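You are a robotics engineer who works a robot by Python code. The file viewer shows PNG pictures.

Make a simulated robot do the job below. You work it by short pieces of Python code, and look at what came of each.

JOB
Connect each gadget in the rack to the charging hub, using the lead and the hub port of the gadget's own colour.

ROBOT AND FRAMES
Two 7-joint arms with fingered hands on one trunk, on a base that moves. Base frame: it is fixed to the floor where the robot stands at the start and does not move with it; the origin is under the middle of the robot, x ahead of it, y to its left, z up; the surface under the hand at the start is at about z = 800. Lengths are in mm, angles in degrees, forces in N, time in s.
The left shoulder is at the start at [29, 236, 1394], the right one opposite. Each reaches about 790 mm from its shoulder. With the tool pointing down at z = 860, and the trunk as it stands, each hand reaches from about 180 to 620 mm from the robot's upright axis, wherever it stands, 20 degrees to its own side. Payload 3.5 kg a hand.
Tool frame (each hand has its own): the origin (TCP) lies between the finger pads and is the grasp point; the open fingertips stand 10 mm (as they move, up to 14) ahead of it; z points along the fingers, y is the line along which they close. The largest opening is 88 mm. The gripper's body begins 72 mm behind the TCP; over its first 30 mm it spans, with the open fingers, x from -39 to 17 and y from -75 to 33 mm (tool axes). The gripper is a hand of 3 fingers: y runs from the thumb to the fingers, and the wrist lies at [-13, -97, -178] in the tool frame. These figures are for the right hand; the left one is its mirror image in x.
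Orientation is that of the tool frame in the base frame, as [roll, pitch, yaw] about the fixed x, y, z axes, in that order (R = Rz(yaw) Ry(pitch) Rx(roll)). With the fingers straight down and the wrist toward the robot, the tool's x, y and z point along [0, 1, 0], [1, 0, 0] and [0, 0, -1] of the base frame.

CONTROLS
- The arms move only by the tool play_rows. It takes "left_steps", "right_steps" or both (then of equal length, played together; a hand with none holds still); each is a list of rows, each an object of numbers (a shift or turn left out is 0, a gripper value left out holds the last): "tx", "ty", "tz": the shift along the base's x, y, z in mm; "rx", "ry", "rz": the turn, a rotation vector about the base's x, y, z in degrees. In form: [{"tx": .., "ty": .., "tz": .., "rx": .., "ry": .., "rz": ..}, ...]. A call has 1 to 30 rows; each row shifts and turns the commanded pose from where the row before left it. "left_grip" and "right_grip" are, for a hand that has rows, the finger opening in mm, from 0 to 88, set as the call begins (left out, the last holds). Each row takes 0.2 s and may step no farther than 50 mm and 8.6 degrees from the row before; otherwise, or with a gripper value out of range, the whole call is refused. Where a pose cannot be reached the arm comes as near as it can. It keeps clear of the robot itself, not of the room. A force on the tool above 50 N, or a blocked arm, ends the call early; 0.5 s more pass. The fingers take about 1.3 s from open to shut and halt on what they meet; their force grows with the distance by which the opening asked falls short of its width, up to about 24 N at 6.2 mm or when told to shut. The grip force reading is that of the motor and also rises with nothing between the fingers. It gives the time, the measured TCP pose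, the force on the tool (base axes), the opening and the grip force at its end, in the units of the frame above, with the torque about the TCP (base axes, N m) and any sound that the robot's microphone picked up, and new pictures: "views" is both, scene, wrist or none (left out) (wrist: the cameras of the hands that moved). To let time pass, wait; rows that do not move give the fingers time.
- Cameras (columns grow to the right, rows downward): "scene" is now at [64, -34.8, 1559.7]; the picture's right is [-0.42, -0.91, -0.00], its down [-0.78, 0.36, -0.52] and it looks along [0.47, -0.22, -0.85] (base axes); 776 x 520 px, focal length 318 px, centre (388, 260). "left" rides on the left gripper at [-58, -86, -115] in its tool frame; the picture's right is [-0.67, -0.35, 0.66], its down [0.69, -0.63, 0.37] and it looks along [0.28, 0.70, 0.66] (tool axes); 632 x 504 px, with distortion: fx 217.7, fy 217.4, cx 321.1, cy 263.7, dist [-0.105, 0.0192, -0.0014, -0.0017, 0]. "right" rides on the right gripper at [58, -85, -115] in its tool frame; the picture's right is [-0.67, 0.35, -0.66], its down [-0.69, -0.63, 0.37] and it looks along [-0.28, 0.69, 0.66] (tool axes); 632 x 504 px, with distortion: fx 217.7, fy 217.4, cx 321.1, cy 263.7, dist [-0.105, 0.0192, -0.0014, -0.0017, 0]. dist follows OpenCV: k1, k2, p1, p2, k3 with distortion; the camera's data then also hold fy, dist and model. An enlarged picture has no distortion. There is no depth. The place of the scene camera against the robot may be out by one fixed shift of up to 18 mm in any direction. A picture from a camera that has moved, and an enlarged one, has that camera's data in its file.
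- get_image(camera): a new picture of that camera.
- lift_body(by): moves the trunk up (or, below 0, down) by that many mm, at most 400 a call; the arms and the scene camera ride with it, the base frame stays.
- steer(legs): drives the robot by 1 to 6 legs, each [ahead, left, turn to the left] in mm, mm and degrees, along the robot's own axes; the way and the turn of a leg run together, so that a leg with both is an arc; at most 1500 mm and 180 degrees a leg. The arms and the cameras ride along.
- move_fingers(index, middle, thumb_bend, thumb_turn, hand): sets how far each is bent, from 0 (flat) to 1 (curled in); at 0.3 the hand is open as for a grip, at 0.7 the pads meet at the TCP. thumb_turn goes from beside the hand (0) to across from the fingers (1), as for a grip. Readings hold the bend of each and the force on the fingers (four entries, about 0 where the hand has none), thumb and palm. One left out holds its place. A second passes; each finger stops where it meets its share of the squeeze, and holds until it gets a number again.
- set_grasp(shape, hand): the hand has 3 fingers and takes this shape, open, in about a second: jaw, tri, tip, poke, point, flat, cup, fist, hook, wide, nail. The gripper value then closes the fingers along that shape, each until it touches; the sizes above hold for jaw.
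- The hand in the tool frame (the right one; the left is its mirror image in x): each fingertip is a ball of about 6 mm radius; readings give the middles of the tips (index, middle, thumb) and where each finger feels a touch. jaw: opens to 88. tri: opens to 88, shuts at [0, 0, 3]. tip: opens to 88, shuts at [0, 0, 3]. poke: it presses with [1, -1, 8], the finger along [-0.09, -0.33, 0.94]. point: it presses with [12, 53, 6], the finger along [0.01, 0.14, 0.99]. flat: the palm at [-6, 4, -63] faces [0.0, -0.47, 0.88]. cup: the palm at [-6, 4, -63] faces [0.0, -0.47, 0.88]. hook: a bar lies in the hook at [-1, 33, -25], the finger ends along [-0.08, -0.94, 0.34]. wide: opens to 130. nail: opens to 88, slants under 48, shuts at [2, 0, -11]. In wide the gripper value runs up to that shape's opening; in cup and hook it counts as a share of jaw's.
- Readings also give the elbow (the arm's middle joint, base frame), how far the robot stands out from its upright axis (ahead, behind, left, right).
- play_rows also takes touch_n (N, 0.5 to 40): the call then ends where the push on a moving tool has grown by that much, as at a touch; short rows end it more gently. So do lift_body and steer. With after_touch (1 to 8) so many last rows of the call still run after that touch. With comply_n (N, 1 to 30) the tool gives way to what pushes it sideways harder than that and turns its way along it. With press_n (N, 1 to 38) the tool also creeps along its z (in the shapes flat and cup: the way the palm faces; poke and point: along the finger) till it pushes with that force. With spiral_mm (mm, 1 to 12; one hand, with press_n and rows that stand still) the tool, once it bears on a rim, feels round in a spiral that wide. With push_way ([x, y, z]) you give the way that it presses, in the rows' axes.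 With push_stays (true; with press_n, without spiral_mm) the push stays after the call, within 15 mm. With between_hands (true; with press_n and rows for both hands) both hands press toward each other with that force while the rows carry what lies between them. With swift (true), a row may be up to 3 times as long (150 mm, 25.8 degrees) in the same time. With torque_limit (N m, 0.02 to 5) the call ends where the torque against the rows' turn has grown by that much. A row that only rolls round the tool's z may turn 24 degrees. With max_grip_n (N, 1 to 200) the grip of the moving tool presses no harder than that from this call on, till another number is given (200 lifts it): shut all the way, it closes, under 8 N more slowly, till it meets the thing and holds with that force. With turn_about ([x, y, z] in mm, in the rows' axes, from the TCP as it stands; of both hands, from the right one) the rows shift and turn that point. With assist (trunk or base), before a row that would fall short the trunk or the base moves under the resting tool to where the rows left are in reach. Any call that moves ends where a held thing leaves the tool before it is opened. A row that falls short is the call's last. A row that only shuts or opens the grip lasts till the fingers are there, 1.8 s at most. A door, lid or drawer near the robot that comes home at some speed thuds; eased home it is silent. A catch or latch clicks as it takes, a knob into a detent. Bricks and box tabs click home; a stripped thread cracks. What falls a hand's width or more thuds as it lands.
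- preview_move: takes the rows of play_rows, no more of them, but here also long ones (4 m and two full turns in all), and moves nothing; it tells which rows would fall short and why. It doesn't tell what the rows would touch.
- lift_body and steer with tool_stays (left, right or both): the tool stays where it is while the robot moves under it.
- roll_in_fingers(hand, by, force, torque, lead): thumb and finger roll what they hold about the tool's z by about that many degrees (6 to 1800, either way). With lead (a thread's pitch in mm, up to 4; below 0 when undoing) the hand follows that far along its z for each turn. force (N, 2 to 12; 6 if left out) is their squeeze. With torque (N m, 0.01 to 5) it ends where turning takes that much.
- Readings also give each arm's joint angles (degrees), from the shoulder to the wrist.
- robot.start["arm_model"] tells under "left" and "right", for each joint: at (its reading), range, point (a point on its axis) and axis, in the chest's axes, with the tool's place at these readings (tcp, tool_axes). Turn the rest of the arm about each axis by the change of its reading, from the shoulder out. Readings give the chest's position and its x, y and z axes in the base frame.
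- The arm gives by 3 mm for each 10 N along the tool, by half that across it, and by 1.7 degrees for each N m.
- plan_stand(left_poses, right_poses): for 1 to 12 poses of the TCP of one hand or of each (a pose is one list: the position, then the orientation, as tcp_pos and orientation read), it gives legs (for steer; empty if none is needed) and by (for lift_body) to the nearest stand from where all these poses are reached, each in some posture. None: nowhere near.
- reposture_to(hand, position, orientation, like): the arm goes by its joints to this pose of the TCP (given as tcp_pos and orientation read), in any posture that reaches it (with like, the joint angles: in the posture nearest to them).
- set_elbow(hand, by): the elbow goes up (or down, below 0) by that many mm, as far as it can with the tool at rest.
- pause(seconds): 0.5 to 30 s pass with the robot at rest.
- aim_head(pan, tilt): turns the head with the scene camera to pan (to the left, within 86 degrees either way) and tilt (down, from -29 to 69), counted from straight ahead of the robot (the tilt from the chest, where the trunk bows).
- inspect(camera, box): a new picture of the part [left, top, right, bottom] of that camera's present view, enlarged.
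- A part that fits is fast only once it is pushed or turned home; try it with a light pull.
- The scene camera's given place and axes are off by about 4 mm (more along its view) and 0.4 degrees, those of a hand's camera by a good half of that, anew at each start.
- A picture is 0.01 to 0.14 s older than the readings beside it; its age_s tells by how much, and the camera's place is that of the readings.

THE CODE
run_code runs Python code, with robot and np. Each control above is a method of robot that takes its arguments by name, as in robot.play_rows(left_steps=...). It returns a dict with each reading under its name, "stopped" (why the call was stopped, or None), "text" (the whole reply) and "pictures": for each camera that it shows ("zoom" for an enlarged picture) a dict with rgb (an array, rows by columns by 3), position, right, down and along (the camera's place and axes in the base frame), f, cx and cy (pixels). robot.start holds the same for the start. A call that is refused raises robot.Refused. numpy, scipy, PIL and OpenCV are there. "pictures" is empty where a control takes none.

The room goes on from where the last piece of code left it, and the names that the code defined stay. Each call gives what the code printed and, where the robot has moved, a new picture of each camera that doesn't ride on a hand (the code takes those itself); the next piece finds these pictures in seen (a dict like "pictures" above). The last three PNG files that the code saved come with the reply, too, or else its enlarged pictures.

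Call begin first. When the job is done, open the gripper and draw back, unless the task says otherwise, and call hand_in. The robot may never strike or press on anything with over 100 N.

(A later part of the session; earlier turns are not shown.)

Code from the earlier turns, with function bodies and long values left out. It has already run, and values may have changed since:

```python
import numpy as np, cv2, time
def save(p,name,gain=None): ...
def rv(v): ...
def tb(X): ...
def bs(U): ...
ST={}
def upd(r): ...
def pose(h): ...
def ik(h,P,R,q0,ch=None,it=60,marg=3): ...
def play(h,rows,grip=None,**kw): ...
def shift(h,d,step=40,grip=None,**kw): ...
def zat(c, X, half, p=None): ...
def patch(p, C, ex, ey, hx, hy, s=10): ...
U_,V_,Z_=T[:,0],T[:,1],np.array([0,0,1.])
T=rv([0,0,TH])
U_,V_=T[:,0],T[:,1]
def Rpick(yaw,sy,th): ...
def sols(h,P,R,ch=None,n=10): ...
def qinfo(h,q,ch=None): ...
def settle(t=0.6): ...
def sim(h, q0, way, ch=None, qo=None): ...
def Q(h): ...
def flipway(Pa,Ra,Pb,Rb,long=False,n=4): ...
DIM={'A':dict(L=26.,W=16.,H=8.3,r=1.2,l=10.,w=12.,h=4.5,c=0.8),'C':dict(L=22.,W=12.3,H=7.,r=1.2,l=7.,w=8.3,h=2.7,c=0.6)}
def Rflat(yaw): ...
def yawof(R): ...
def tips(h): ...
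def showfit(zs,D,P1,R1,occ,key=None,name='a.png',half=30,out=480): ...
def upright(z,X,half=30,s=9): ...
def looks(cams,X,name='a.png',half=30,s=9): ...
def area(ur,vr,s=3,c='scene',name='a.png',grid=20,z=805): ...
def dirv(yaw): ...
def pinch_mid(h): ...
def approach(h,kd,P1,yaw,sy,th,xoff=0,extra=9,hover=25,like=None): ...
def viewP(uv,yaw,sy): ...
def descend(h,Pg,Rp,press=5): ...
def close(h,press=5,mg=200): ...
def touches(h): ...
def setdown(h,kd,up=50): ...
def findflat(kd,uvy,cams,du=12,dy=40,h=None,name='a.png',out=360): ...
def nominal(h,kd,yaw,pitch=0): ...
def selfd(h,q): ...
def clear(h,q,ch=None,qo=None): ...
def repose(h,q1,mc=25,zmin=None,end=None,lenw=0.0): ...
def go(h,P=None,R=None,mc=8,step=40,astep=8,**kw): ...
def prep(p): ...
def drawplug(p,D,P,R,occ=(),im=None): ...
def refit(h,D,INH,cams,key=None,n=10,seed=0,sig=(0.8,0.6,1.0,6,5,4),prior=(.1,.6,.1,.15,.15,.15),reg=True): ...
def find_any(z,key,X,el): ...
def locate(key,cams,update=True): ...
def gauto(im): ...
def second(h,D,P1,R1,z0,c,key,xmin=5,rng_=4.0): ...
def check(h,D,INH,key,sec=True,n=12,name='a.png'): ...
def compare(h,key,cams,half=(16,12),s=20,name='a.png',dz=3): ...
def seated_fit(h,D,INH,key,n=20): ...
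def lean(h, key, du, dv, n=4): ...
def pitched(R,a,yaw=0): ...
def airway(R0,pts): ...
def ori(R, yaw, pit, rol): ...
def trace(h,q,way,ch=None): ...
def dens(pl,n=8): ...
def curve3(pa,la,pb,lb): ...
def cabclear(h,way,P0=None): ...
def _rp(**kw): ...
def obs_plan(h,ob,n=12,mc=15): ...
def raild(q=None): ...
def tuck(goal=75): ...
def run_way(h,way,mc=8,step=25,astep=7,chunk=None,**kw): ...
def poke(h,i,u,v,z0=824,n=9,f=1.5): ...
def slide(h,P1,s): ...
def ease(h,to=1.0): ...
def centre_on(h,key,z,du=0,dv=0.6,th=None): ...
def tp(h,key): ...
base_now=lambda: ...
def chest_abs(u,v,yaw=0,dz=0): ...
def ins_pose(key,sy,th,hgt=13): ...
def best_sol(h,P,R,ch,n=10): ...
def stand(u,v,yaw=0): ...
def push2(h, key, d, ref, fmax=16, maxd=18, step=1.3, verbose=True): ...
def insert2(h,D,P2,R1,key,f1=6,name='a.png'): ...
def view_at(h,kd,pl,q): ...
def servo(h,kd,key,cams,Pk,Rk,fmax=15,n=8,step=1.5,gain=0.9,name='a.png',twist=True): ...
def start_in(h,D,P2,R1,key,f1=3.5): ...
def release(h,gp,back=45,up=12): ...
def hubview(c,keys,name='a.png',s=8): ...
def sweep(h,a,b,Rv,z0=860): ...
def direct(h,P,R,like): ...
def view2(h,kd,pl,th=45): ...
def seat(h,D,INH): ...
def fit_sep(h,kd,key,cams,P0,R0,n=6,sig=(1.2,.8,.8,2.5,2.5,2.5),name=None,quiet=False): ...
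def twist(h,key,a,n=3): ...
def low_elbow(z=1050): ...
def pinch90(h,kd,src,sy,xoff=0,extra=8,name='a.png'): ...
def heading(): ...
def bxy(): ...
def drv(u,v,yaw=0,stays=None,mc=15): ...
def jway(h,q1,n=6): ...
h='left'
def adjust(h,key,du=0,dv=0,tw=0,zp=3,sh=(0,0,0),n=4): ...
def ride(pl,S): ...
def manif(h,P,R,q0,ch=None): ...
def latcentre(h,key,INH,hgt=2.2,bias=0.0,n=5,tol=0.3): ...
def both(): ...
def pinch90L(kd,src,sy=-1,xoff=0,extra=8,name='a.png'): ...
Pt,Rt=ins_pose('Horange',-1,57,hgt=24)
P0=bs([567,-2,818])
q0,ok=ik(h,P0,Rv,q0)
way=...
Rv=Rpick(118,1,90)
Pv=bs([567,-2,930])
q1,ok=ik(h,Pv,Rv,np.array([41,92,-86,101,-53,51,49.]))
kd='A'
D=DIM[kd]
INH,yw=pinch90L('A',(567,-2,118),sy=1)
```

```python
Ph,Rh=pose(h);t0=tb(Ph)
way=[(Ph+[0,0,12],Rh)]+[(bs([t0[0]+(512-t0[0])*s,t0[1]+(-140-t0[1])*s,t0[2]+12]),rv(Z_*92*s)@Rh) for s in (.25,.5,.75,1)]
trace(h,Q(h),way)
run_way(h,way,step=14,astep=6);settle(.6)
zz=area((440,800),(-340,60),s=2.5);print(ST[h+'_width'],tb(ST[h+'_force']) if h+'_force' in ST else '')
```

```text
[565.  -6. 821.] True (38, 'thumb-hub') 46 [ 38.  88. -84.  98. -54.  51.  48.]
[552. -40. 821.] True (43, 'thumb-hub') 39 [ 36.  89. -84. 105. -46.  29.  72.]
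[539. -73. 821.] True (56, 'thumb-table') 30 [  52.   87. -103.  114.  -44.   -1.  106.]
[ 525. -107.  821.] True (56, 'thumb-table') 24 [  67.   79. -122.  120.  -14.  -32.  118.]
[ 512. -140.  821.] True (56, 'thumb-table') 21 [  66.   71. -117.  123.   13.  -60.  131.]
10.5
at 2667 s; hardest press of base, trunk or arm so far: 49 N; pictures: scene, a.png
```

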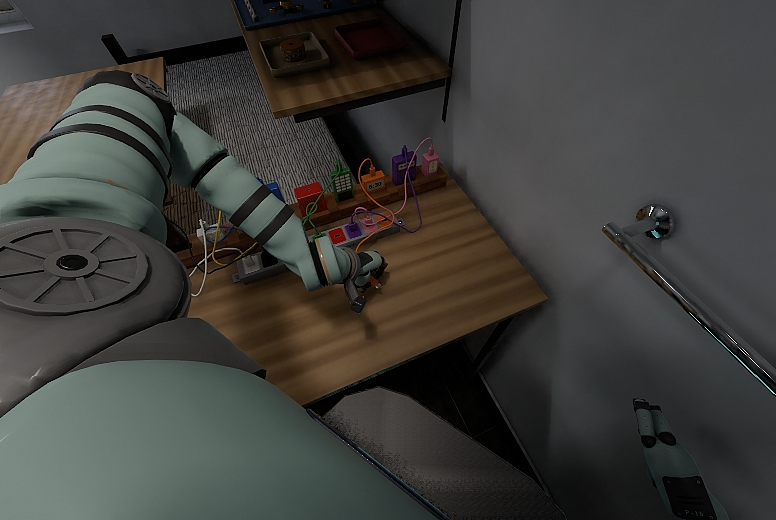

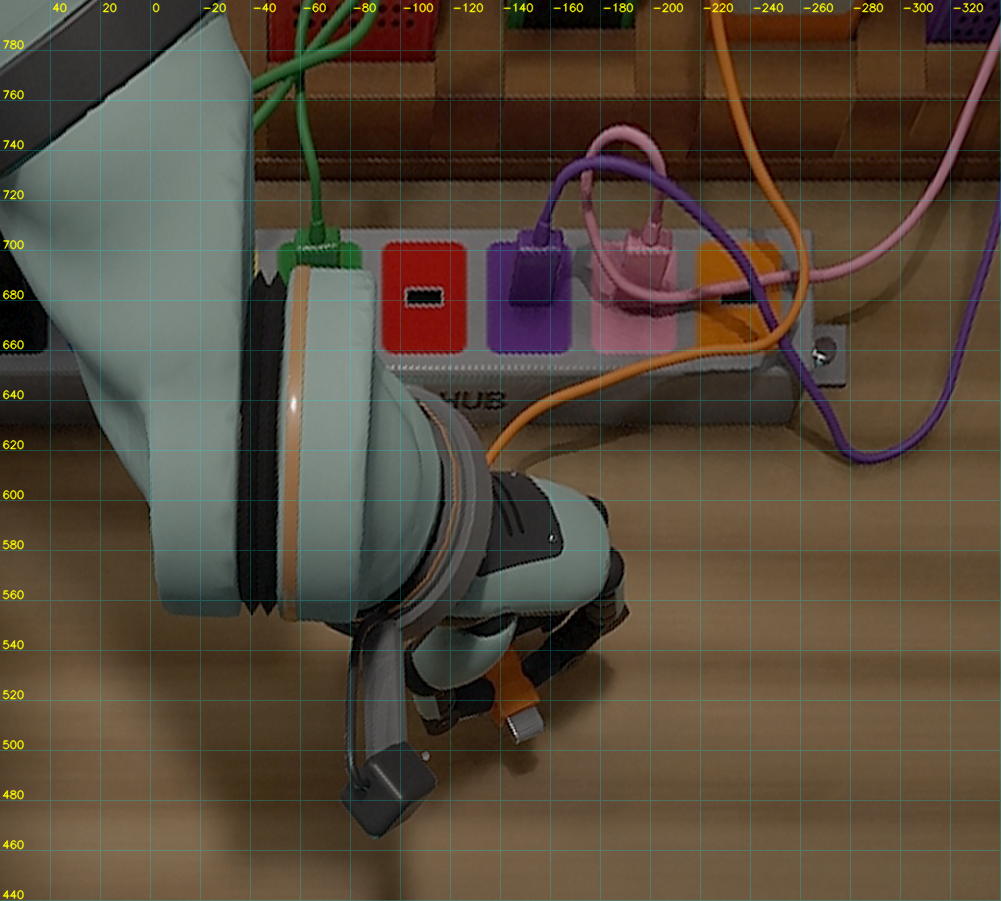

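```python
setdown(h,'A',up=35);upd(robot.set_grasp(shape='tip',hand=h));play(h,[{}]*4,grip=26);settle(.5)
zz=area((440,800),(-340,60),s=2.5)
```

```text
STOP stopped in row 7 (left hand): the force on the tool changed by as much as was asked; the commanded pose now lies on the row's line, as far along as the tool got
at 2678 s; hardest press of base, trunk or arm so far: 49 N; pictures: scene, a.png
```

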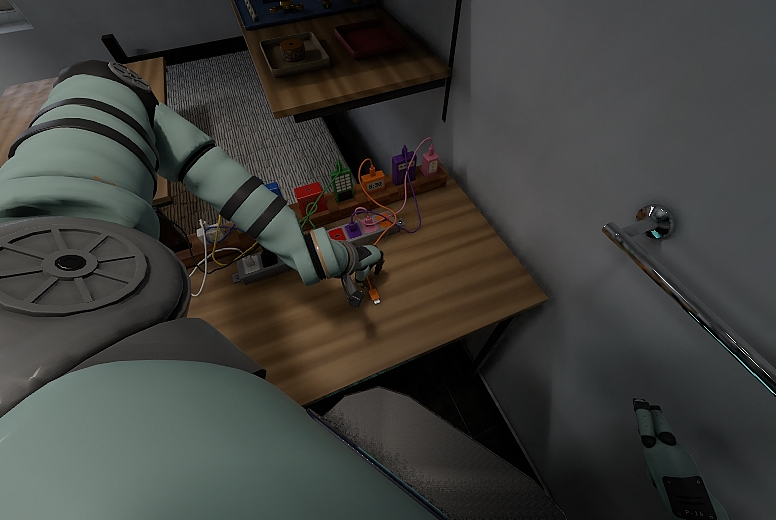

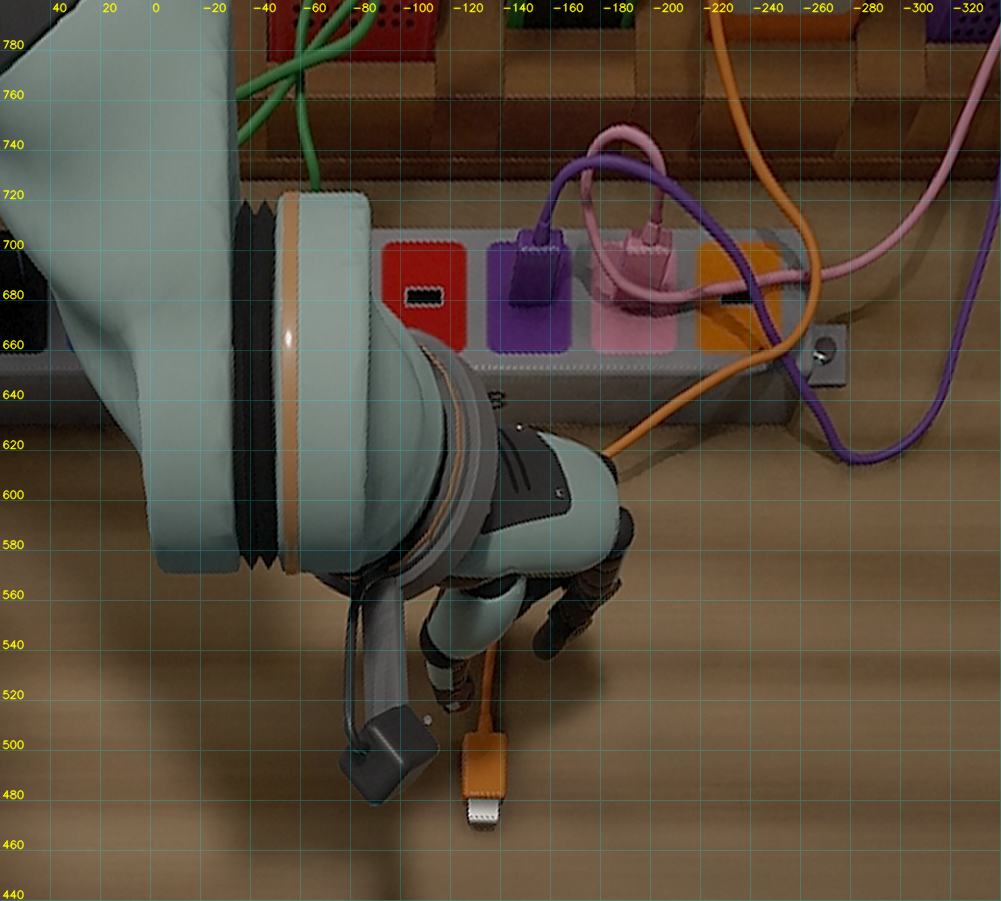

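```python
def close_lift2(h,kd,yaw,press=7.5,lift=24,name='a.png',mg=10,mg2=13):
    D=DIM[kd];close(h,press,mg);INH=nominal(h,kd,yaw,0)
    play(h,[dict(tz=lift/6)]*6,max_grip_n=mg2);settle(.5)
    INH,P1,R1,zs,occ=refit(h,D,INH,[h],n=16,sig=(1.5,.5,1.2,8,5,5));print(' w',ST[h+'_width'],ST[h+'_finger forces'][0],'angle',np.degrees(np.arccos(INH[1][2,0])))
    showfit(zs,D,P1,R1,occ,out=420,half=26,name=name);return INH
src=(494,-133,180);Rp=Rpick(180,1,58);Pv=viewP(src,180,1)
q=trace(h,Q(h),[(Pv+[0,0,15],Rp),(Pv,Rp),(bs([491,-133,804]),Rp)])
Pt,Rt=ins_pose('Horange',-1,58,hgt=24)
w=[(bs([491,-133,870]),Rp)]+flipway(bs([491,-133,870]),Rp,bs([590,-215,915]),Rt)+[(Pt+[0,0,50],Rt),(Pt,Rt),(Pt-[0,0,12],Rt)]
q=trace(h,q,w)
go(h,Pv+[0,0,15],Rp,step=15,astep=6,mc=0);go(h,Pv,Rp,mc=0);settle(.5)
P1,R1=findflat(kd,src,[h],du=8,dy=20,h=h,name='a.png')
```

```text
[ 526. -151.  853.] True (63, 'flange-plugHgreen') 20 [  58.   78. -101.   97.  -13.   27.  101.]
[ 526. -151.  838.] True (50, 'wrist7-plugHgreen') 47 [  55.   76. -100.   95.  -12.   28.   99.]
[ 491. -133.  804.] True (31, 'thumb-table') 47 [ 47.  74. -96.  97.  -9.  21.  95.]
[ 491. -133.  870.] True (64, 'thumb-table') 35 [  58.   83. -103.  109.  -11.   20.  103.]
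[ 516. -153.  881.] True (104, 'thumb-table') 19 [  84.   80. -128.  119.  -13.  -10.  115.]
[ 540. -174.  892.] True (120, 'thumb-table') 5 [  97.   70. -142.  125.    3.  -42.  114.]
[ 565. -195.  904.] True (128, 'thumb-table') 5 [  97.   59. -141.  126.   19.  -73.  113.]
[ 590. -215.  915.] True (101, 'cam-table') 7 [  91.   50. -138.  121.   32. -102.  113.]
[ 666. -228.  899.] True (58, 'thumb-plugHpink') 3 [  92.   51. -144.  107.   21.  -82.  110.]
[ 666. -228.  849.] True (19, 'thumb-plugHpink') 4 [  84.   46. -142.   98.   19.  -83.  113.]
[ 666. -228.  837.] True (14, 'thumb-plugHpink') 5 [  83.   44. -142.   96.   19.  -82.  114.]
found A [ 491.86 -131.47] 178.8 [0.95 0.95 0.95]
at 2682 s; hardest press of base, trunk or arm so far: 49 N; pictures: scene, a.png
```

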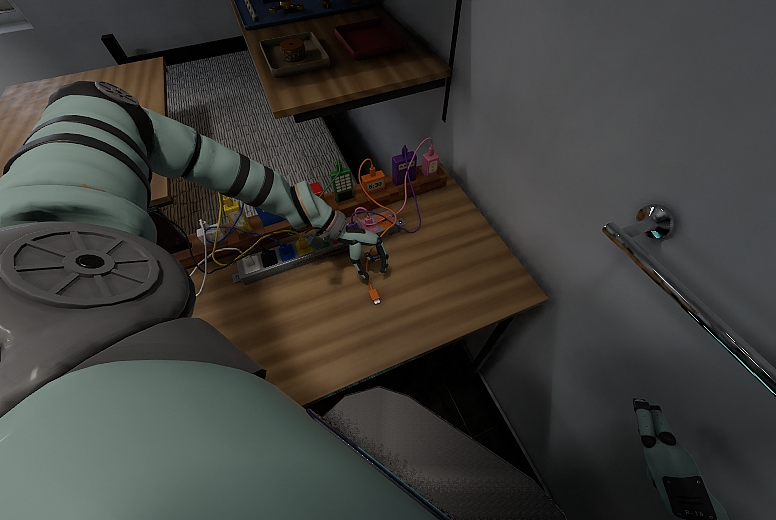

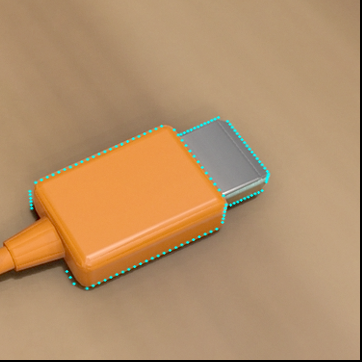

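```python
upd(robot.set_elbow(hand=h,by=-25));print(Q(h))
yw=yawof(R1);Pg,Rp=approach(h,kd,P1,yw,1,58,xoff=-1,extra=9,hover=20);descend(h,Pg,Rp,press=7.5);touches(h)
looks([h],bs([492,-131,806]),half=30,s=9)
```

```text
[ 42.1  77.2 -81.8  95.8 -33.4  29.8 115. ]
STOP stopped in row 9 (left hand): the force on the tool changed by as much as was asked; the commanded pose now lies on the row's line, as far along as the tool got
tips [ 494.89 -148.33  806.79  496.47 -111.96  807.64] F [ 0.73 -0.18  5.66] [2.1, 0.1, 0.0, 0.0, 5.8, 0.0]
at 2693 s; hardest press of base, trunk or arm so far: 49 N; pictures: scene, a.png
```

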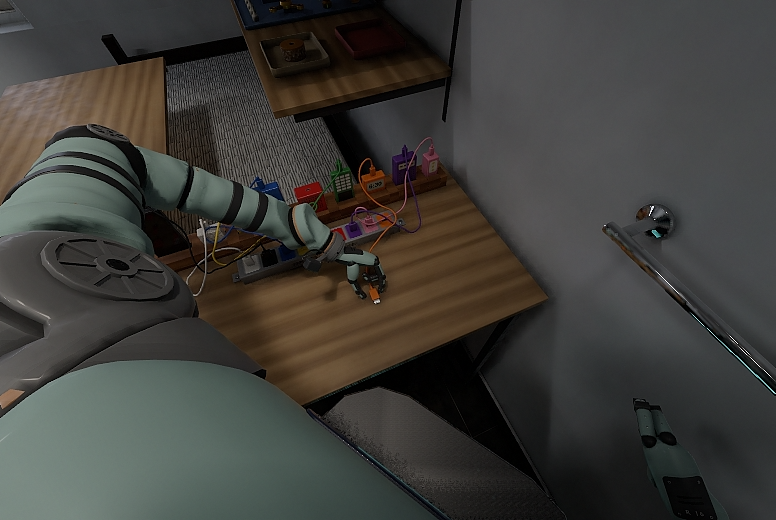

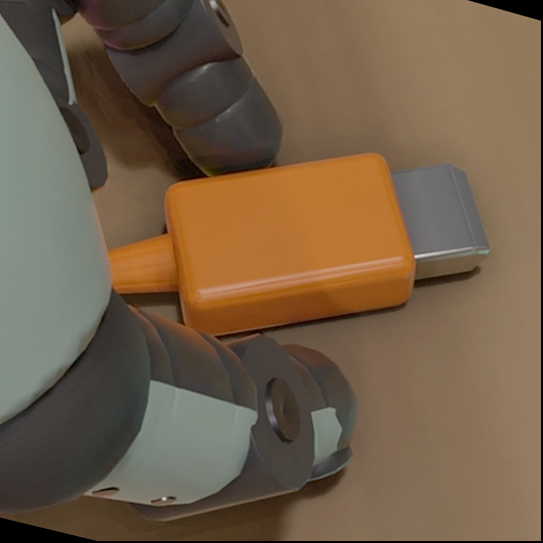

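```python
INH=close_lift2(h,kd,yw,press=7.5,mg=10,mg2=12)
```

```text
closed [ 493.76 -142.12  805.9   494.47 -118.84  807.76] 12.9 [13.4, 0.1, 0.0, 0.1, 13.3, 0.0]
fit [0.67 0.61 0.6 ] [0.88] moved [ 2.98  0.26 -0.66] [-23.7  -1.8  -4.4] tips [[-4.0, 10.9, 4.8], [-2.7, -12.7, -4.3]] reg []
 w 10.9 5.4 angle 59.76140551231772
at 2697 s; hardest press of base, trunk or arm so far: 49 N; pictures: scene, a.png
```

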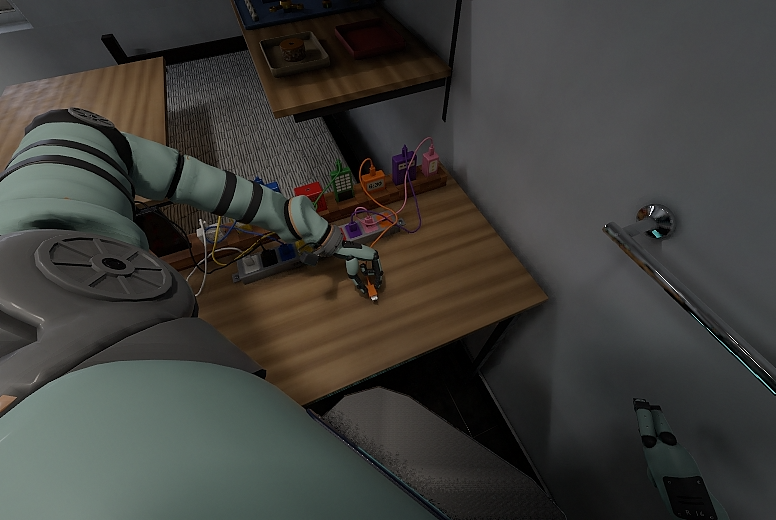

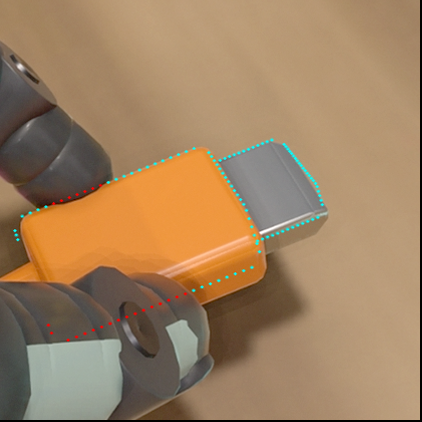

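```python
Ph,Rh=pose(h);m=pinch_mid(h);I0=(m+(Rh.T@Rflat(yw))@np.array([2,0,-1.5]),Rh.T@Rflat(yw))
I1,P1,R1,zs,occ=refit(h,D,I0,[h],n=16,sig=(1.5,.5,1.0,3,4,3));showfit(zs,D,P1,R1,occ,out=500,half=24,name='b.png')
save(gauto(upright(zs[0],P1,24,10.4)),'a.png');print(ST[h+'_finger forces'],ST[h+'_width'],(tips(h)@T).round(1))
```

```text
fit [0.94 0.93 0.93] [0.93] moved [ 1.99  0.42 -1.21] [-0.7  0.9 -2.4] tips [[-4.2, 12.0, 2.2], [-3.8, -13.3, 3.1]] reg []
[5.4, 0.0, 0.1, 0.1, 5.4, 0.1] 10.9 [[ 493.7 -142.2  828.4]
 [ 527.5 -129.2  868.6]
 [ 494.9 -116.9  829.7]]
at 2697 s; hardest press of base, trunk or arm so far: 49 N; pictures: b.png, a.png
```

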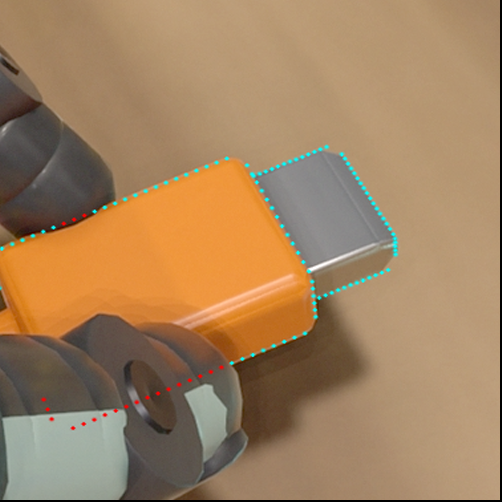

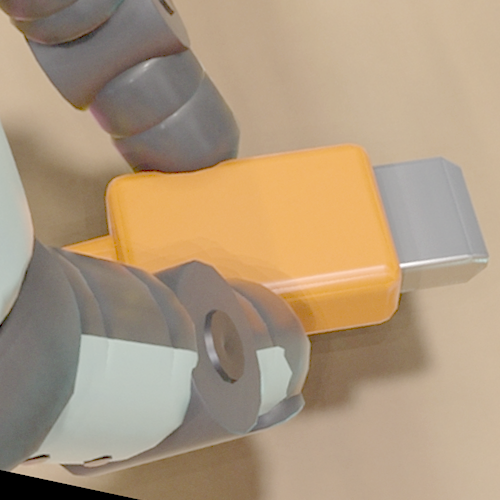

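```python
setdown(h,'A',up=10)
Rv=Rpick(180,1,80);go(h,viewP((492,-131),180,1)+U_*-14,Rv,step=12,astep=5,mc=0);settle(.5)
P1,R1=findflat(kd,(491,-131,178),[h],du=8,dy=20,h=h,name='b.png');yw=yawof(R1)
Pg,Rp=approach(h,kd,P1,yw,1,80,xoff=0,extra=8,hover=18);descend(h,Pg,Rp,press=7.5)
INH=close_lift2(h,kd,yw,press=7.5,mg=8,mg2=10,lift=15);print(Q(h))
```

```text
STOP stopped in row 7 (left hand): the force on the tool changed by as much as was asked; the commanded pose now lies on the row's line, as far along as the tool got
found A [ 488.06 -128.33] 172.7 [0.93 0.93 0.93]
STOP stopped in row 9 (left hand): the force on the tool changed by as much as was asked; the commanded pose now lies on the row's line, as far along as the tool got
tips [ 485.48 -139.6   807.41  488.74 -115.42  807.87] F [-0.48  0.72  4.28] [6.1, 0.0, 0.0, 0.0, 11.3, 0.1]
closed [ 485.9  -138.86  807.31  489.16 -113.77  806.72] 19.1 [5.3, 0.0, 0.0, 0.0, 11.5, 0.0]
fit [0.98 0.96 0.95] [0.98] moved [-2.41  1.28 -2.3 ] [-1.2  0.6 -2.8] tips [[1.0, 12.3, 1.9], [2.6, -13.2, 1.2]] reg []
 w 13.7 3.4 angle 79.24984721937325
[  69.    76.4 -120.6  114.5  -37.9   -9.4  128. ]
at 2720 s; hardest press of base, trunk or arm so far: 49 N; pictures: scene, b.png, a.png
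```

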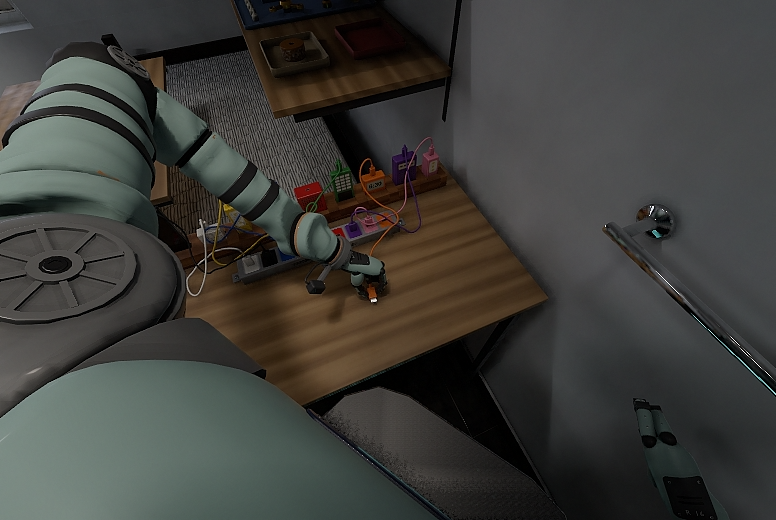

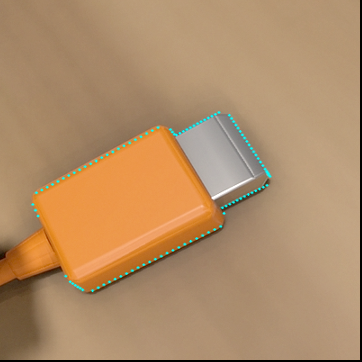

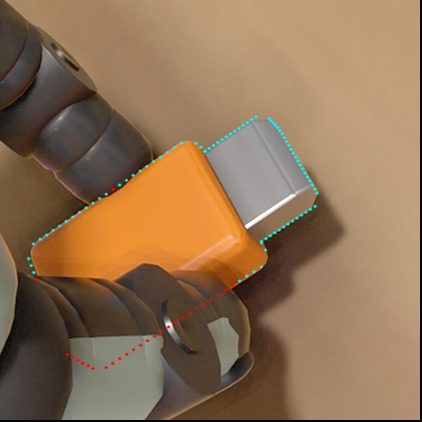

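```python
shift(h,[0,0,-8],step=4);r=play(h,[dict(tz=-1.2)]*9,touch_n=2.5);play(h,[{}]*3,grip=22,max_grip_n=12)
shift(h,[0,0,3],step=3);shift(h,-dirv(yw)*3.2,step=2);r=play(h,[dict(tz=-1.2)]*6,touch_n=2.5)
close(h,5,12);r=play(h,[{}]*3,press_n=3,push_way=[0,0,-1]);print(r[h+'_width'],r[h+'_finger forces'])
INH,P1,R1,zs,occ=refit(h,D,nominal(h,kd,yw),[h],n=12,sig=(1.5,.5,1.,3,4,3));showfit(zs,D,P1,R1,occ,out=420,half=26,name='b.png')
ax=np.cross(Z_,dirv(yw));piv=tips(h)[[0,2]].mean(0)-pose(h)[0];w=-ax*26/8
print(tb((rv(w*8)@pose(h)[1])[:,2]),sim(h,Q(h),[(pose(h)[0],rv(w*8)@pose(h)[1])]))
```

```text
STOP stopped in row 5 (left hand): the force on the tool changed by as much as was asked; the commanded pose now lies on the row's line, as far along as the tool got
STOP stopped in row 5 (left hand): the force on the tool changed by as much as was asked; the commanded pose now lies on the row's line, as far along as the tool got
closed [ 488.76 -140.47  804.7   491.76 -115.86  806.19] 13.3 [11.4, 0.1, 0.0, 0.0, 14.5, 0.0]
13.1 [10.9, 0.0, 0.0, 0.0, 12.1, 0.1]
fit [0.94 0.94 0.91] [0.95] moved [ 0.67  0.47 -1.71] [-2.3 -2.1 -2.8] tips [[-1.3, 11.9, 0.8], [0.1, -12.9, 1.3]] reg []
[-0.59  0.08 -0.81] (array([ 35.02,  71.68, -76.32,  91.32, -41.04,  39.24, 110.32]), True, (31.229296942897705, 'wrist-plugHgreen'), np.float64(37.71573036490712))
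at 2729 s; hardest press of base, trunk or arm so far: 49 N; pictures: scene, b.png
```

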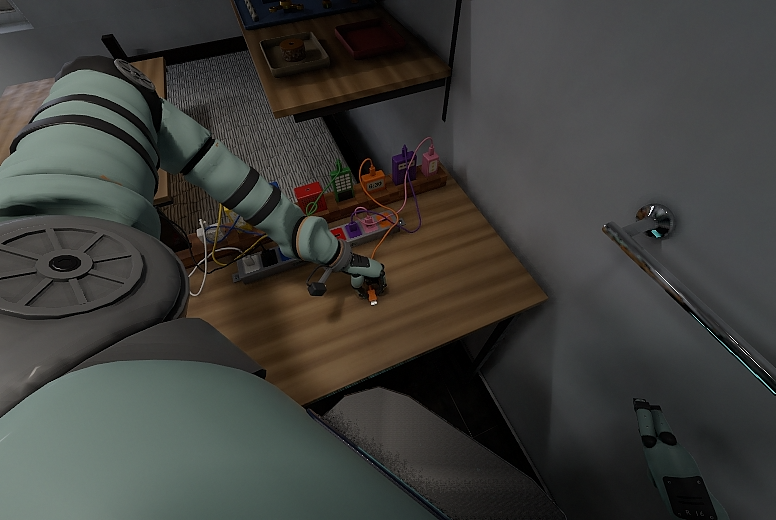

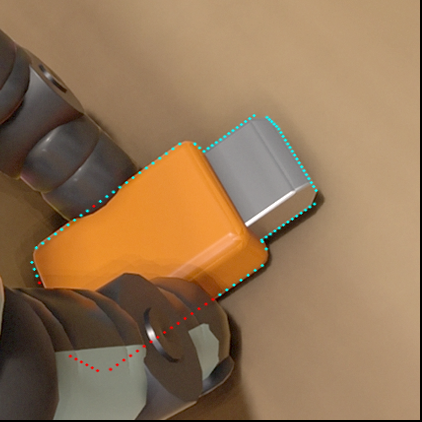

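```python
w=-ax*28/8
r=play(h,[dict(rx=w[0],ry=w[1],rz=w[2])]*8+[{}]*2,turn_about=[float(x) for x in piv],press_n=3.5,push_way=[0,0,-1]);print(r['stopped'],r[h+'_finger forces'],(tips(h)@T)[[0,2]].round(1))
I0=nominal(h,kd,yw,-4)
play(h,[dict(tz=3)]*6);settle(.5)
INH,P1,R1,zs,occ=refit(h,D,I0,[h],n=16,sig=(1.5,.5,1.,3,5,3));showfit(zs,D,P1,R1,occ,out=420,half=26);print('angle',np.degrees(np.arccos(INH[1][2,0])),ST[h+'_finger forces'],ST[h+'_width'])
```

```text
None [11.0, 0.0, 0.0, 0.0, 11.4, 0.1] [[ 489.3 -140.7  808.1]
 [ 492.9 -116.1  809.4]]
fit [0.95 0.95 0.95] [0.95] moved [1.24 0.73 1.53] [ -1.7 -18.1  -2.3] tips [[-1.1, 11.6, 1.1], [-0.2, -13.2, 1.5]] reg []
angle 73.80545433751125 [10.8, 0.0, 0.1, 0.1, 10.9, 0.0] 12.6
at 2733 s; hardest press of base, trunk or arm so far: 49 N; pictures: scene, a.png
```

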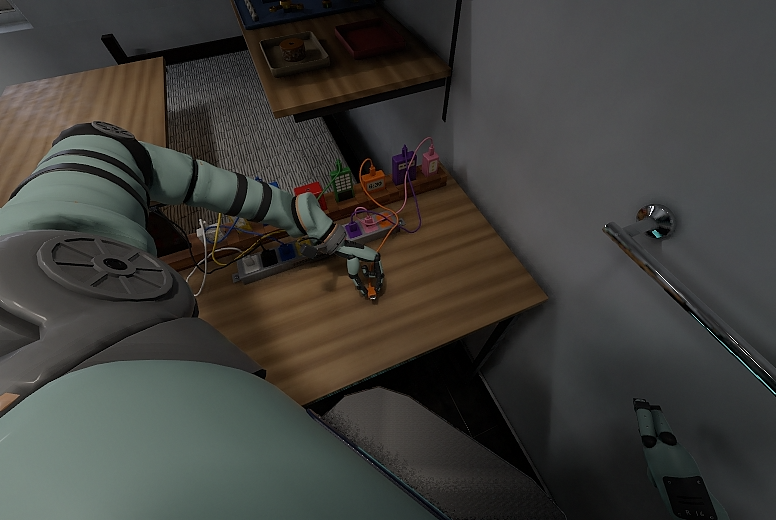

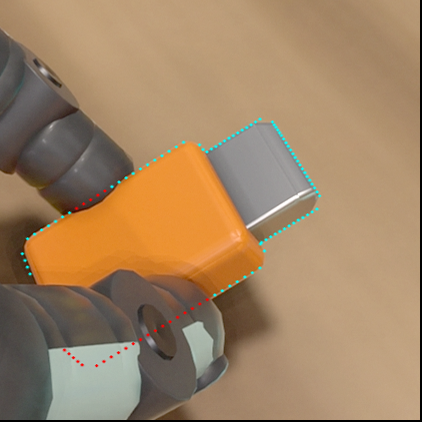

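```python
shift(h,[0,0,-12],step=4);r=play(h,[dict(tz=-1.2)]*8,touch_n=2,max_grip_n=9);r=play(h,[{}]*6,press_n=8,push_way=[0,0,-1]);print(r[h+'_finger forces'],(tips(h)@T)[[0,2]].round(1))
I0=nominal(h,kd,yw,-4)
play(h,[dict(tz=3)]*6,max_grip_n=12);settle(.5)
INH,P1,R1,zs,occ=refit(h,D,I0,[h],n=16,sig=(1.5,.5,1.,3,5,3));showfit(zs,D,P1,R1,occ,out=420,half=26);print('angle',np.degrees(np.arccos(INH[1][2,0])),ST[h+'_finger forces'],ST[h+'_width'])
```

```text
STOP stopped in row 7 (left hand): the force on the tool changed by as much as was asked; the commanded pose now lies on the row's line, as far along as the tool got
[10.4, 0.0, 0.0, 0.0, 11.0, 0.1] [[ 488.6 -141.   808. ]
 [ 492.2 -117.5  808.3]]
fit [0.96 0.96 0.96] [0.95] moved [1.11 0.67 0.68] [  1.5 -14.9  -4.3] tips [[-1.2, 11.2, 1.2], [-0.6, -12.7, 2.2]] reg []
angle 70.9292208350145 [10.9, 0.0, 0.0, 0.0, 10.8, 0.0] 14.1
at 2740 s; hardest press of base, trunk or arm so far: 49 N; pictures: scene, a.png
```

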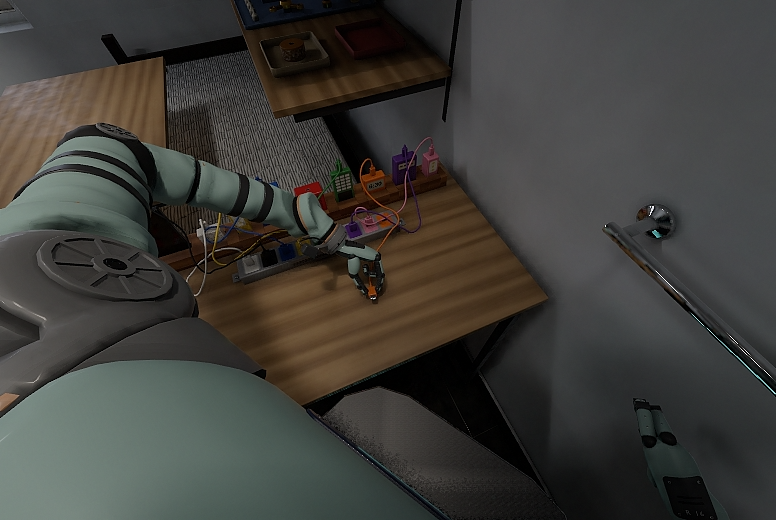

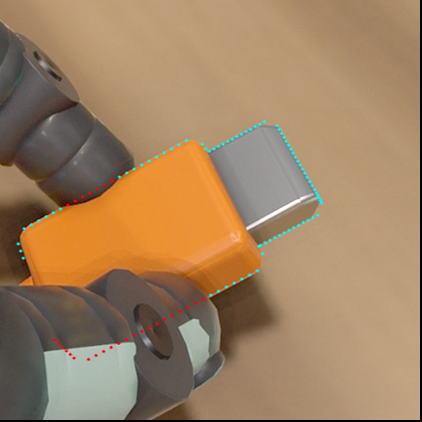

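```python
print(tb(P1),tb(R1[:,0]),'theta',np.degrees(np.arcsin(-pose(h)[1][2,2])),(tips(h)@T)[[0,2]])
print('rear low edge',tb(P1-R1[:,0]*13-R1[:,2]*4.5))
zs=looks(['scene'],P1,half=40,s=7)
```

```text
[ 489.25 -128.33  823.05] [-0.93  0.19  0.32] theta 52.000000000000014 [[ 489.58 -140.65  823.01]
 [ 493.96 -117.12  823.45]]
rear low edge [ 499.84 -130.63  814.59]
at 2740 s; hardest press of base, trunk or arm so far: 49 N; pictures: a.png
```

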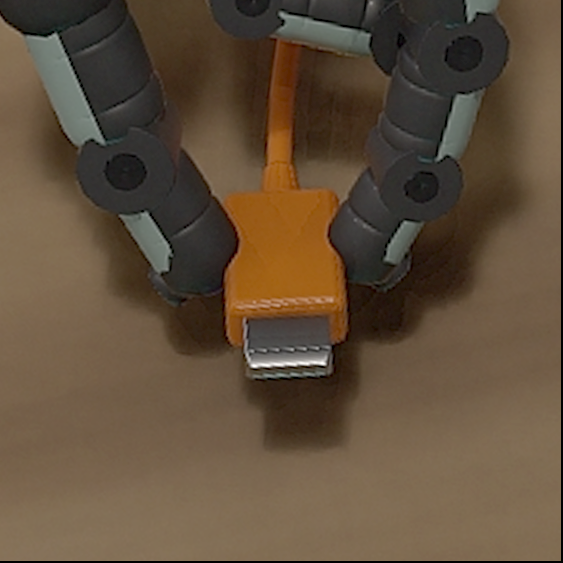

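```python
shift(h,[0,0,-9],step=4);r=play(h,[{}]*3,grip=0,max_grip_n=4);print(r[h+'_finger forces'],r[h+'_width'])
r=play(h,[dict(tz=-1.2)]*9,touch_n=2);r=play(h,[{}]*5,press_n=4.5,push_way=[0,0,-1]);print(r[h+'_finger forces'],(tips(h)@T)[[0,2]].round(1))
I1,P1,R1,zs,occ=refit(h,D,nominal(h,kd,yw,-8),[h],n=12,sig=(1.5,.5,1.,3,7,3));showfit(zs,D,P1,R1,occ,out=420,half=26);print('angle',np.degrees(np.arccos(I1[1][2,0])),ST[h+'_finger forces'],ST[h+'_width'])
```

```text
[4.1, 0.1, 0.0, 0.0, 4.2, 0.0] 15.5
STOP stopped in row 7 (left hand): the force on the tool changed by as much as was asked; the commanded pose now lies on the row's line, as far along as the tool got
[4.1, 0.0, 0.0, 0.0, 6.2, 0.0] [[ 488.2 -142.9  808.9]
 [ 492.7 -116.8  809.4]]
fit [0.96 0.96 0.96] [0.96] moved [ 0.97  0.56 -0.54] [ 1.1  2.7 -2.2] tips [[-0.7, 12.7, 2.9], [-0.7, -13.8, 4.1]] reg []
angle 57.28907220564282 [4.1, 0.0, 0.0, 0.0, 6.2, 0.0] 13.3
at 2745 s; hardest press of base, trunk or arm so far: 49 N; pictures: scene, a.png
```

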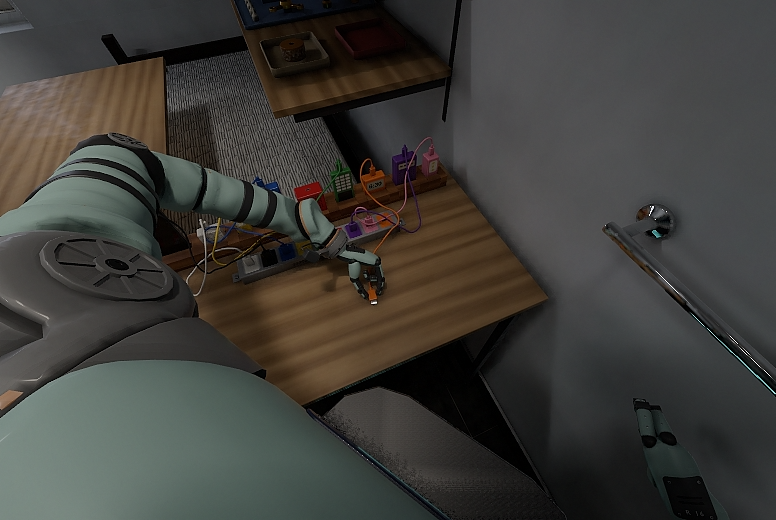

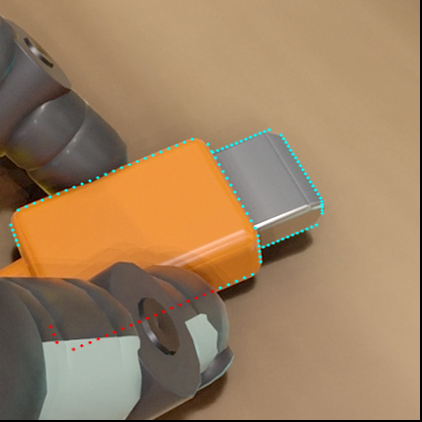

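```python
play(h,[{}]*3,grip=25,max_grip_n=13);shift(h,[0,0,12],step=4)
Rv=Rpick(172,1,62);go(h,viewP((489,-128),172,1)+U_*-8,Rv,step=12,astep=5,mc=0);settle(.5)
P1,R1=findflat(kd,(489,-128,170),[h],du=8,dy=20,h=h,name='b.png');yw=yawof(R1)
Pg,Rp=approach(h,kd,P1,yw,1,62,xoff=0.5,extra=7,hover=18);descend(h,Pg,Rp,press=7.5)
close(h,8,14);r=play(h,[{}]*3,press_n=11,push_way=[0,0,-1]);print(r[h+'_finger forces'],(tips(h)@T)[[0,2]].round(1))
I0=nominal(h,kd,yw,0);play(h,[dict(tz=3.5)]*6,max_grip_n=12);settle(.5)
INH,P1,R1,zs,occ=refit(h,D,I0,[h],n=16,sig=(1.5,.5,1.,3,4,3));showfit(zs,D,P1,R1,occ,out=420,half=26);print('angle',np.degrees(np.arccos(INH[1][2,0])),ST[h+'_finger forces'],ST[h+'_width'])
```

```text
found A [ 488.29 -128.84] 169.6 [0.96 0.96 0.96]
STOP stopped in row 8 (left hand): the force on the tool changed by as much as was asked; the commanded pose now lies on the row's line, as far along as the tool got
tips [ 486.68 -145.72  808.15  492.01 -111.52  809.81] F [0.77 0.59 5.63] [0.2, 0.0, 0.0, 0.1, 6.2, 0.0]
closed [ 486.65 -139.09  807.58  490.94 -115.38  807.68] 17.9 [11.4, 0.0, 0.1, 0.1, 17.0, 0.1]
[12.9, 0.0, 0.1, 0.0, 18.1, 0.0] [[ 486.8 -139.   807.6]
 [ 491.  -115.3  807.7]]
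fit [0.94 0.94 0.94] [0.94] moved [-1.63  0.58 -1.79] [-2.6  1.2 -1.9] tips [[1.7, 11.9, 3.3], [1.7, -12.8, 2.3]] reg []
angle 61.15674330168033 [3.9, 0.0, 0.0, 0.0, 3.8, 0.0] 14.6
at 2765 s; hardest press of base, trunk or arm so far: 49 N; pictures: scene, b.png, a.png
```

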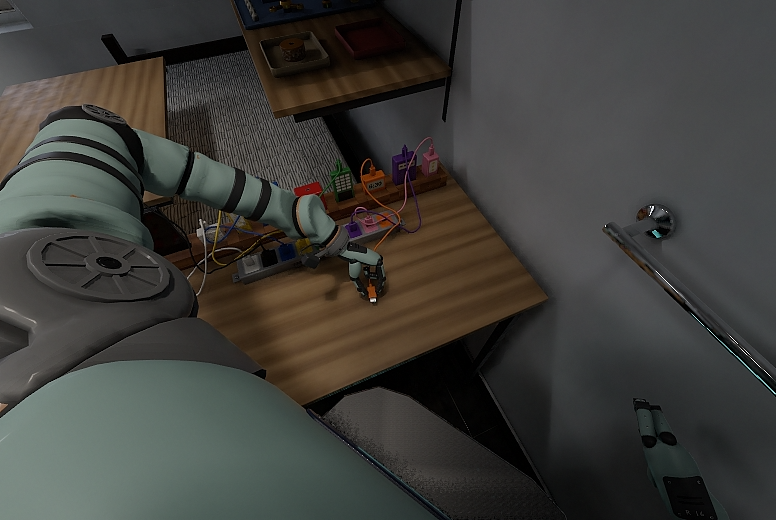

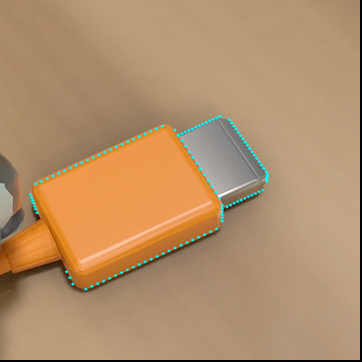

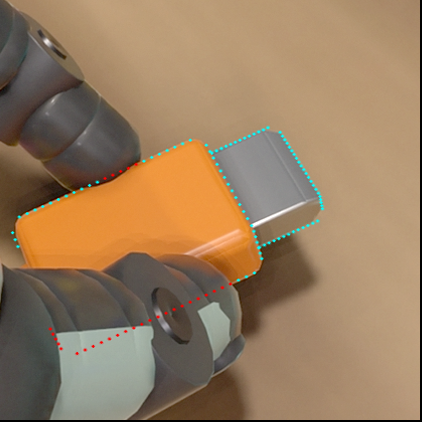

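```python
setdown(h,'A',up=25);upd(robot.set_grasp(shape='nail',hand=h));play(h,[{}]*6,grip=25,max_grip_n=20)
Rv=Rpick(170,1,53);go(h,viewP((488,-128),170,1),Rv,step=12,astep=5,mc=0);settle(.5)
P1,R1=findflat(kd,(488,-128,168),[h],du=8,dy=20,h=h,name='b.png');yw=yawof(R1)
Pg,Rp=approach(h,kd,P1,yw,1,53,xoff=-6,extra=8,hover=18);descend(h,Pg,Rp,press=5.5)
INH=close_lift2(h,kd,yw,press=5,mg=12,mg2=18);print(Q(h))
```

```text
STOP stopped in row 6 (left hand): the force on the tool changed by as much as was asked; the commanded pose now lies on the row's line, as far along as the tool got
found A [ 487.08 -127.99] 167.0 [0.96 0.96 0.96]
STOP stopped in row 9 (left hand): the force on the tool changed by as much as was asked; the commanded pose now lies on the row's line, as far along as the tool got
tips [ 487.09 -146.71  807.84  496.05 -111.11  808.53] F [ 0.05 -0.69  4.49] [3.4, 0.4, 0.1, 0.0, 2.5, 0.1]
closed [ 488.51 -140.28  807.33  494.31 -116.47  808.04] 13.4 [12.8, 0.0, 0.0, 0.0, 10.3, 0.1]
fit [0.96 0.96 0.96] [0.96] moved [ 3.36  0.61 -0.15] [ 0.1 -3.9 -3. ] tips [[-3.6, 12.0, 0.7], [-2.7, -13.0, 2.2]] reg []
 w 11.5 7.2 angle 56.68376812643856
[ 41.7  72.5 -83.5  91.3 -37.7  43.7 104.4]
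at 2789 s; hardest press of base, trunk or arm so far: 49 N; pictures: scene, b.png, a.png
```

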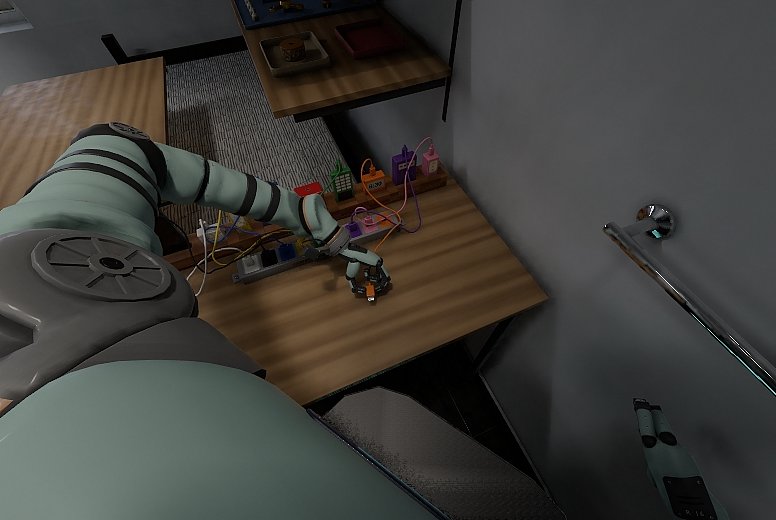

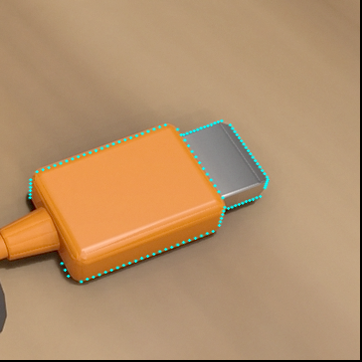

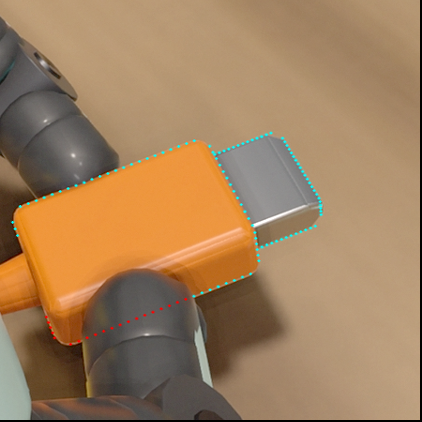

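```python
Ph,Rh=pose(h);m=tips(h)[[0,2]].mean(0);z=zat('scene',m-Rh[:,2]*15,70)
im=np.ascontiguousarray(gauto(patch(z,m-Rh[:,2]*15,Rh[:,1],Rh[:,2],55,40,9)))
for k in range(-50,51,10):
    x=int((k+55)*9);cv2.line(im,(x,0),(x,720),(0,160,160),1);cv2.putText(im,str(k),(x+2,12),0,.4,(255,255,0))
for k in range(-50,21,10):
    y=int((k+55)*9);cv2.line(im,(0,y),(990,y),(0,160,160),1);cv2.putText(im,str(k),(2,y-2),0,.4,(255,255,0))
save(im,'a.png');print(np.array(ST[h+'_fingertips']))
```

```text
[[ -1.6  11.2 -10.3]
 [  7.7  -1.3 -48.7]
 [ -2.2 -13.8 -11.9]]
at 2789 s; hardest press of base, trunk or arm so far: 49 N; pictures: a.png
```

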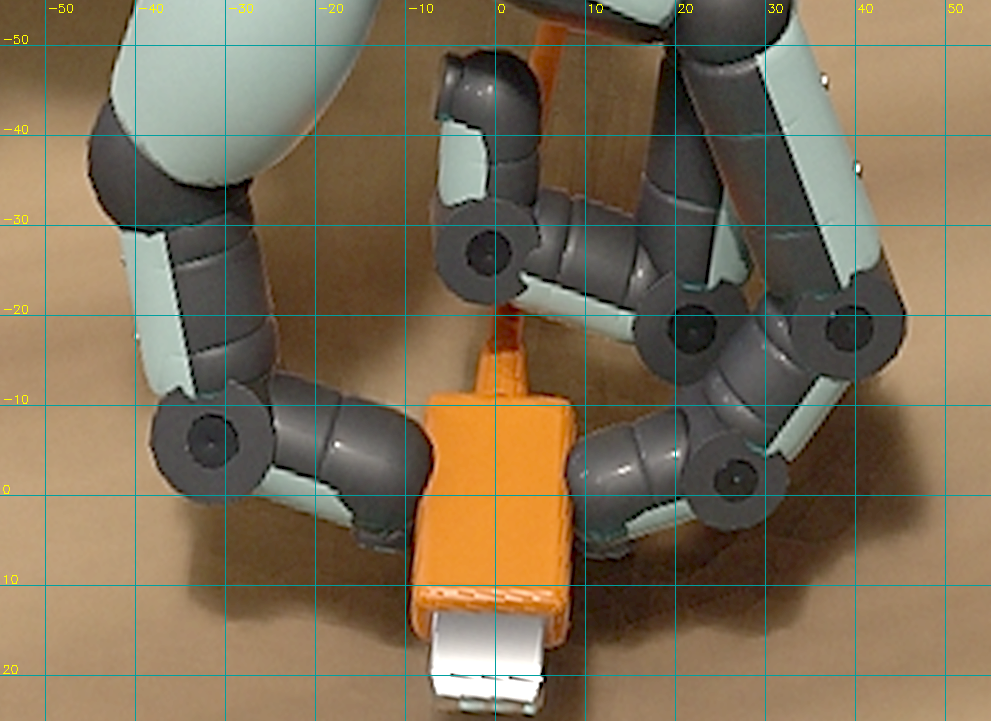

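```python
setdown(h,'A',up=50);shift(h,bs([-40,10,50]),step=15)
r=upd(robot.aim_head(pan=62,tilt=50));print(Q(h),tb(pose(h)[0]),Q('right'),tb(pose('right')[0]))
```

```text
STOP stopped in row 7 (left hand): the force on the tool changed by as much as was asked; the commanded pose now lies on the row's line, as far along as the tool got
[ 49.6  86.1 -86.4 114.4 -40.7  35.2 119.9] [ 447.2  -118.12  909.6 ] [-32.5  20.5  -8.5 131.5  98.3 -23.5 -98.9] [ 114.17 -373.9   940.6 ]
at 2798 s; hardest press of base, trunk or arm so far: 49 N; pictures: scene
```

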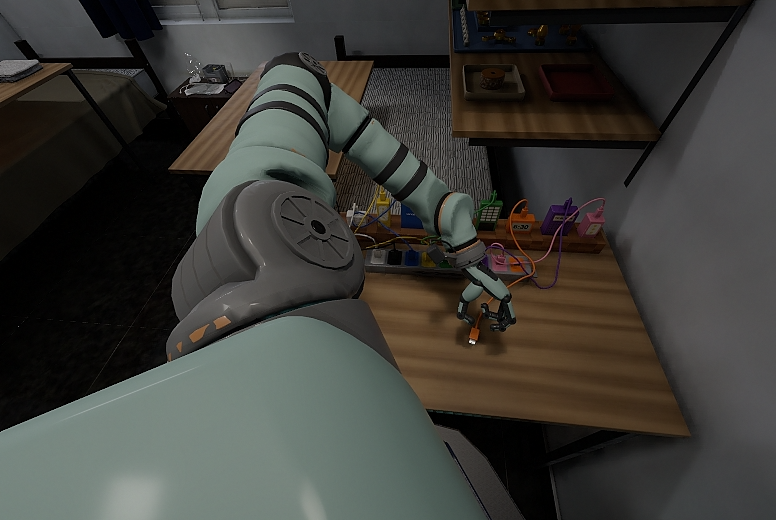

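```python
go(h,bs([450,-110,975]),Rpick(180,1,85),step=20)
drv(85,0,-34);drv(80,25,-16);drv(75,55,-10)
r=upd(robot.aim_head(pan=22,tilt=52));print(Q(h),tb(pose(h)[0]),Q('right'),tb(pose('right')[0]),raild())
```

```text
Traceback (most recent call last):
  File "code470", line 1, in <module>
    go(h,bs([450,-110,975]),Rpick(180,1,85),step=20)
    ~~^^^^^^^^^^^^^^^^^^^^^^^^^^^^^^^^^^^^^^^^^^^^^^
  File "code116", line 23, in go
    P0,R0=pose(h);return run_way(h,[(P0 if P is None else np.array(P,float),R0 if R is None else R)],mc,step,astep,**kw)
                         ~~~~~~~^^^^^^^^^^^^^^^^^^^^^^^^^^^^^^^^^^^^^^^^^^^^^^^^^^^^^^^^^^^^^^^^^^^^^^^^^^^^^^^^^^^^^^^^
  File "code184", line 15, in run_way
    if not ok or w[0]<mc: raise Unsafe(str((ok,w,q.round())))
                          ^^^^^^^^^^^^^^^^^^^^^^^^^^^^^^^^^^^
Unsafe: (False, (154.75415237971856, 'thumb-table'), array([ 105.,   94., -144.,  134.,  -75.,    3.,  169.]))
at 2798 s; hardest press of base, trunk or arm so far: 49 N; pictures: none, as the robot has not moved
```

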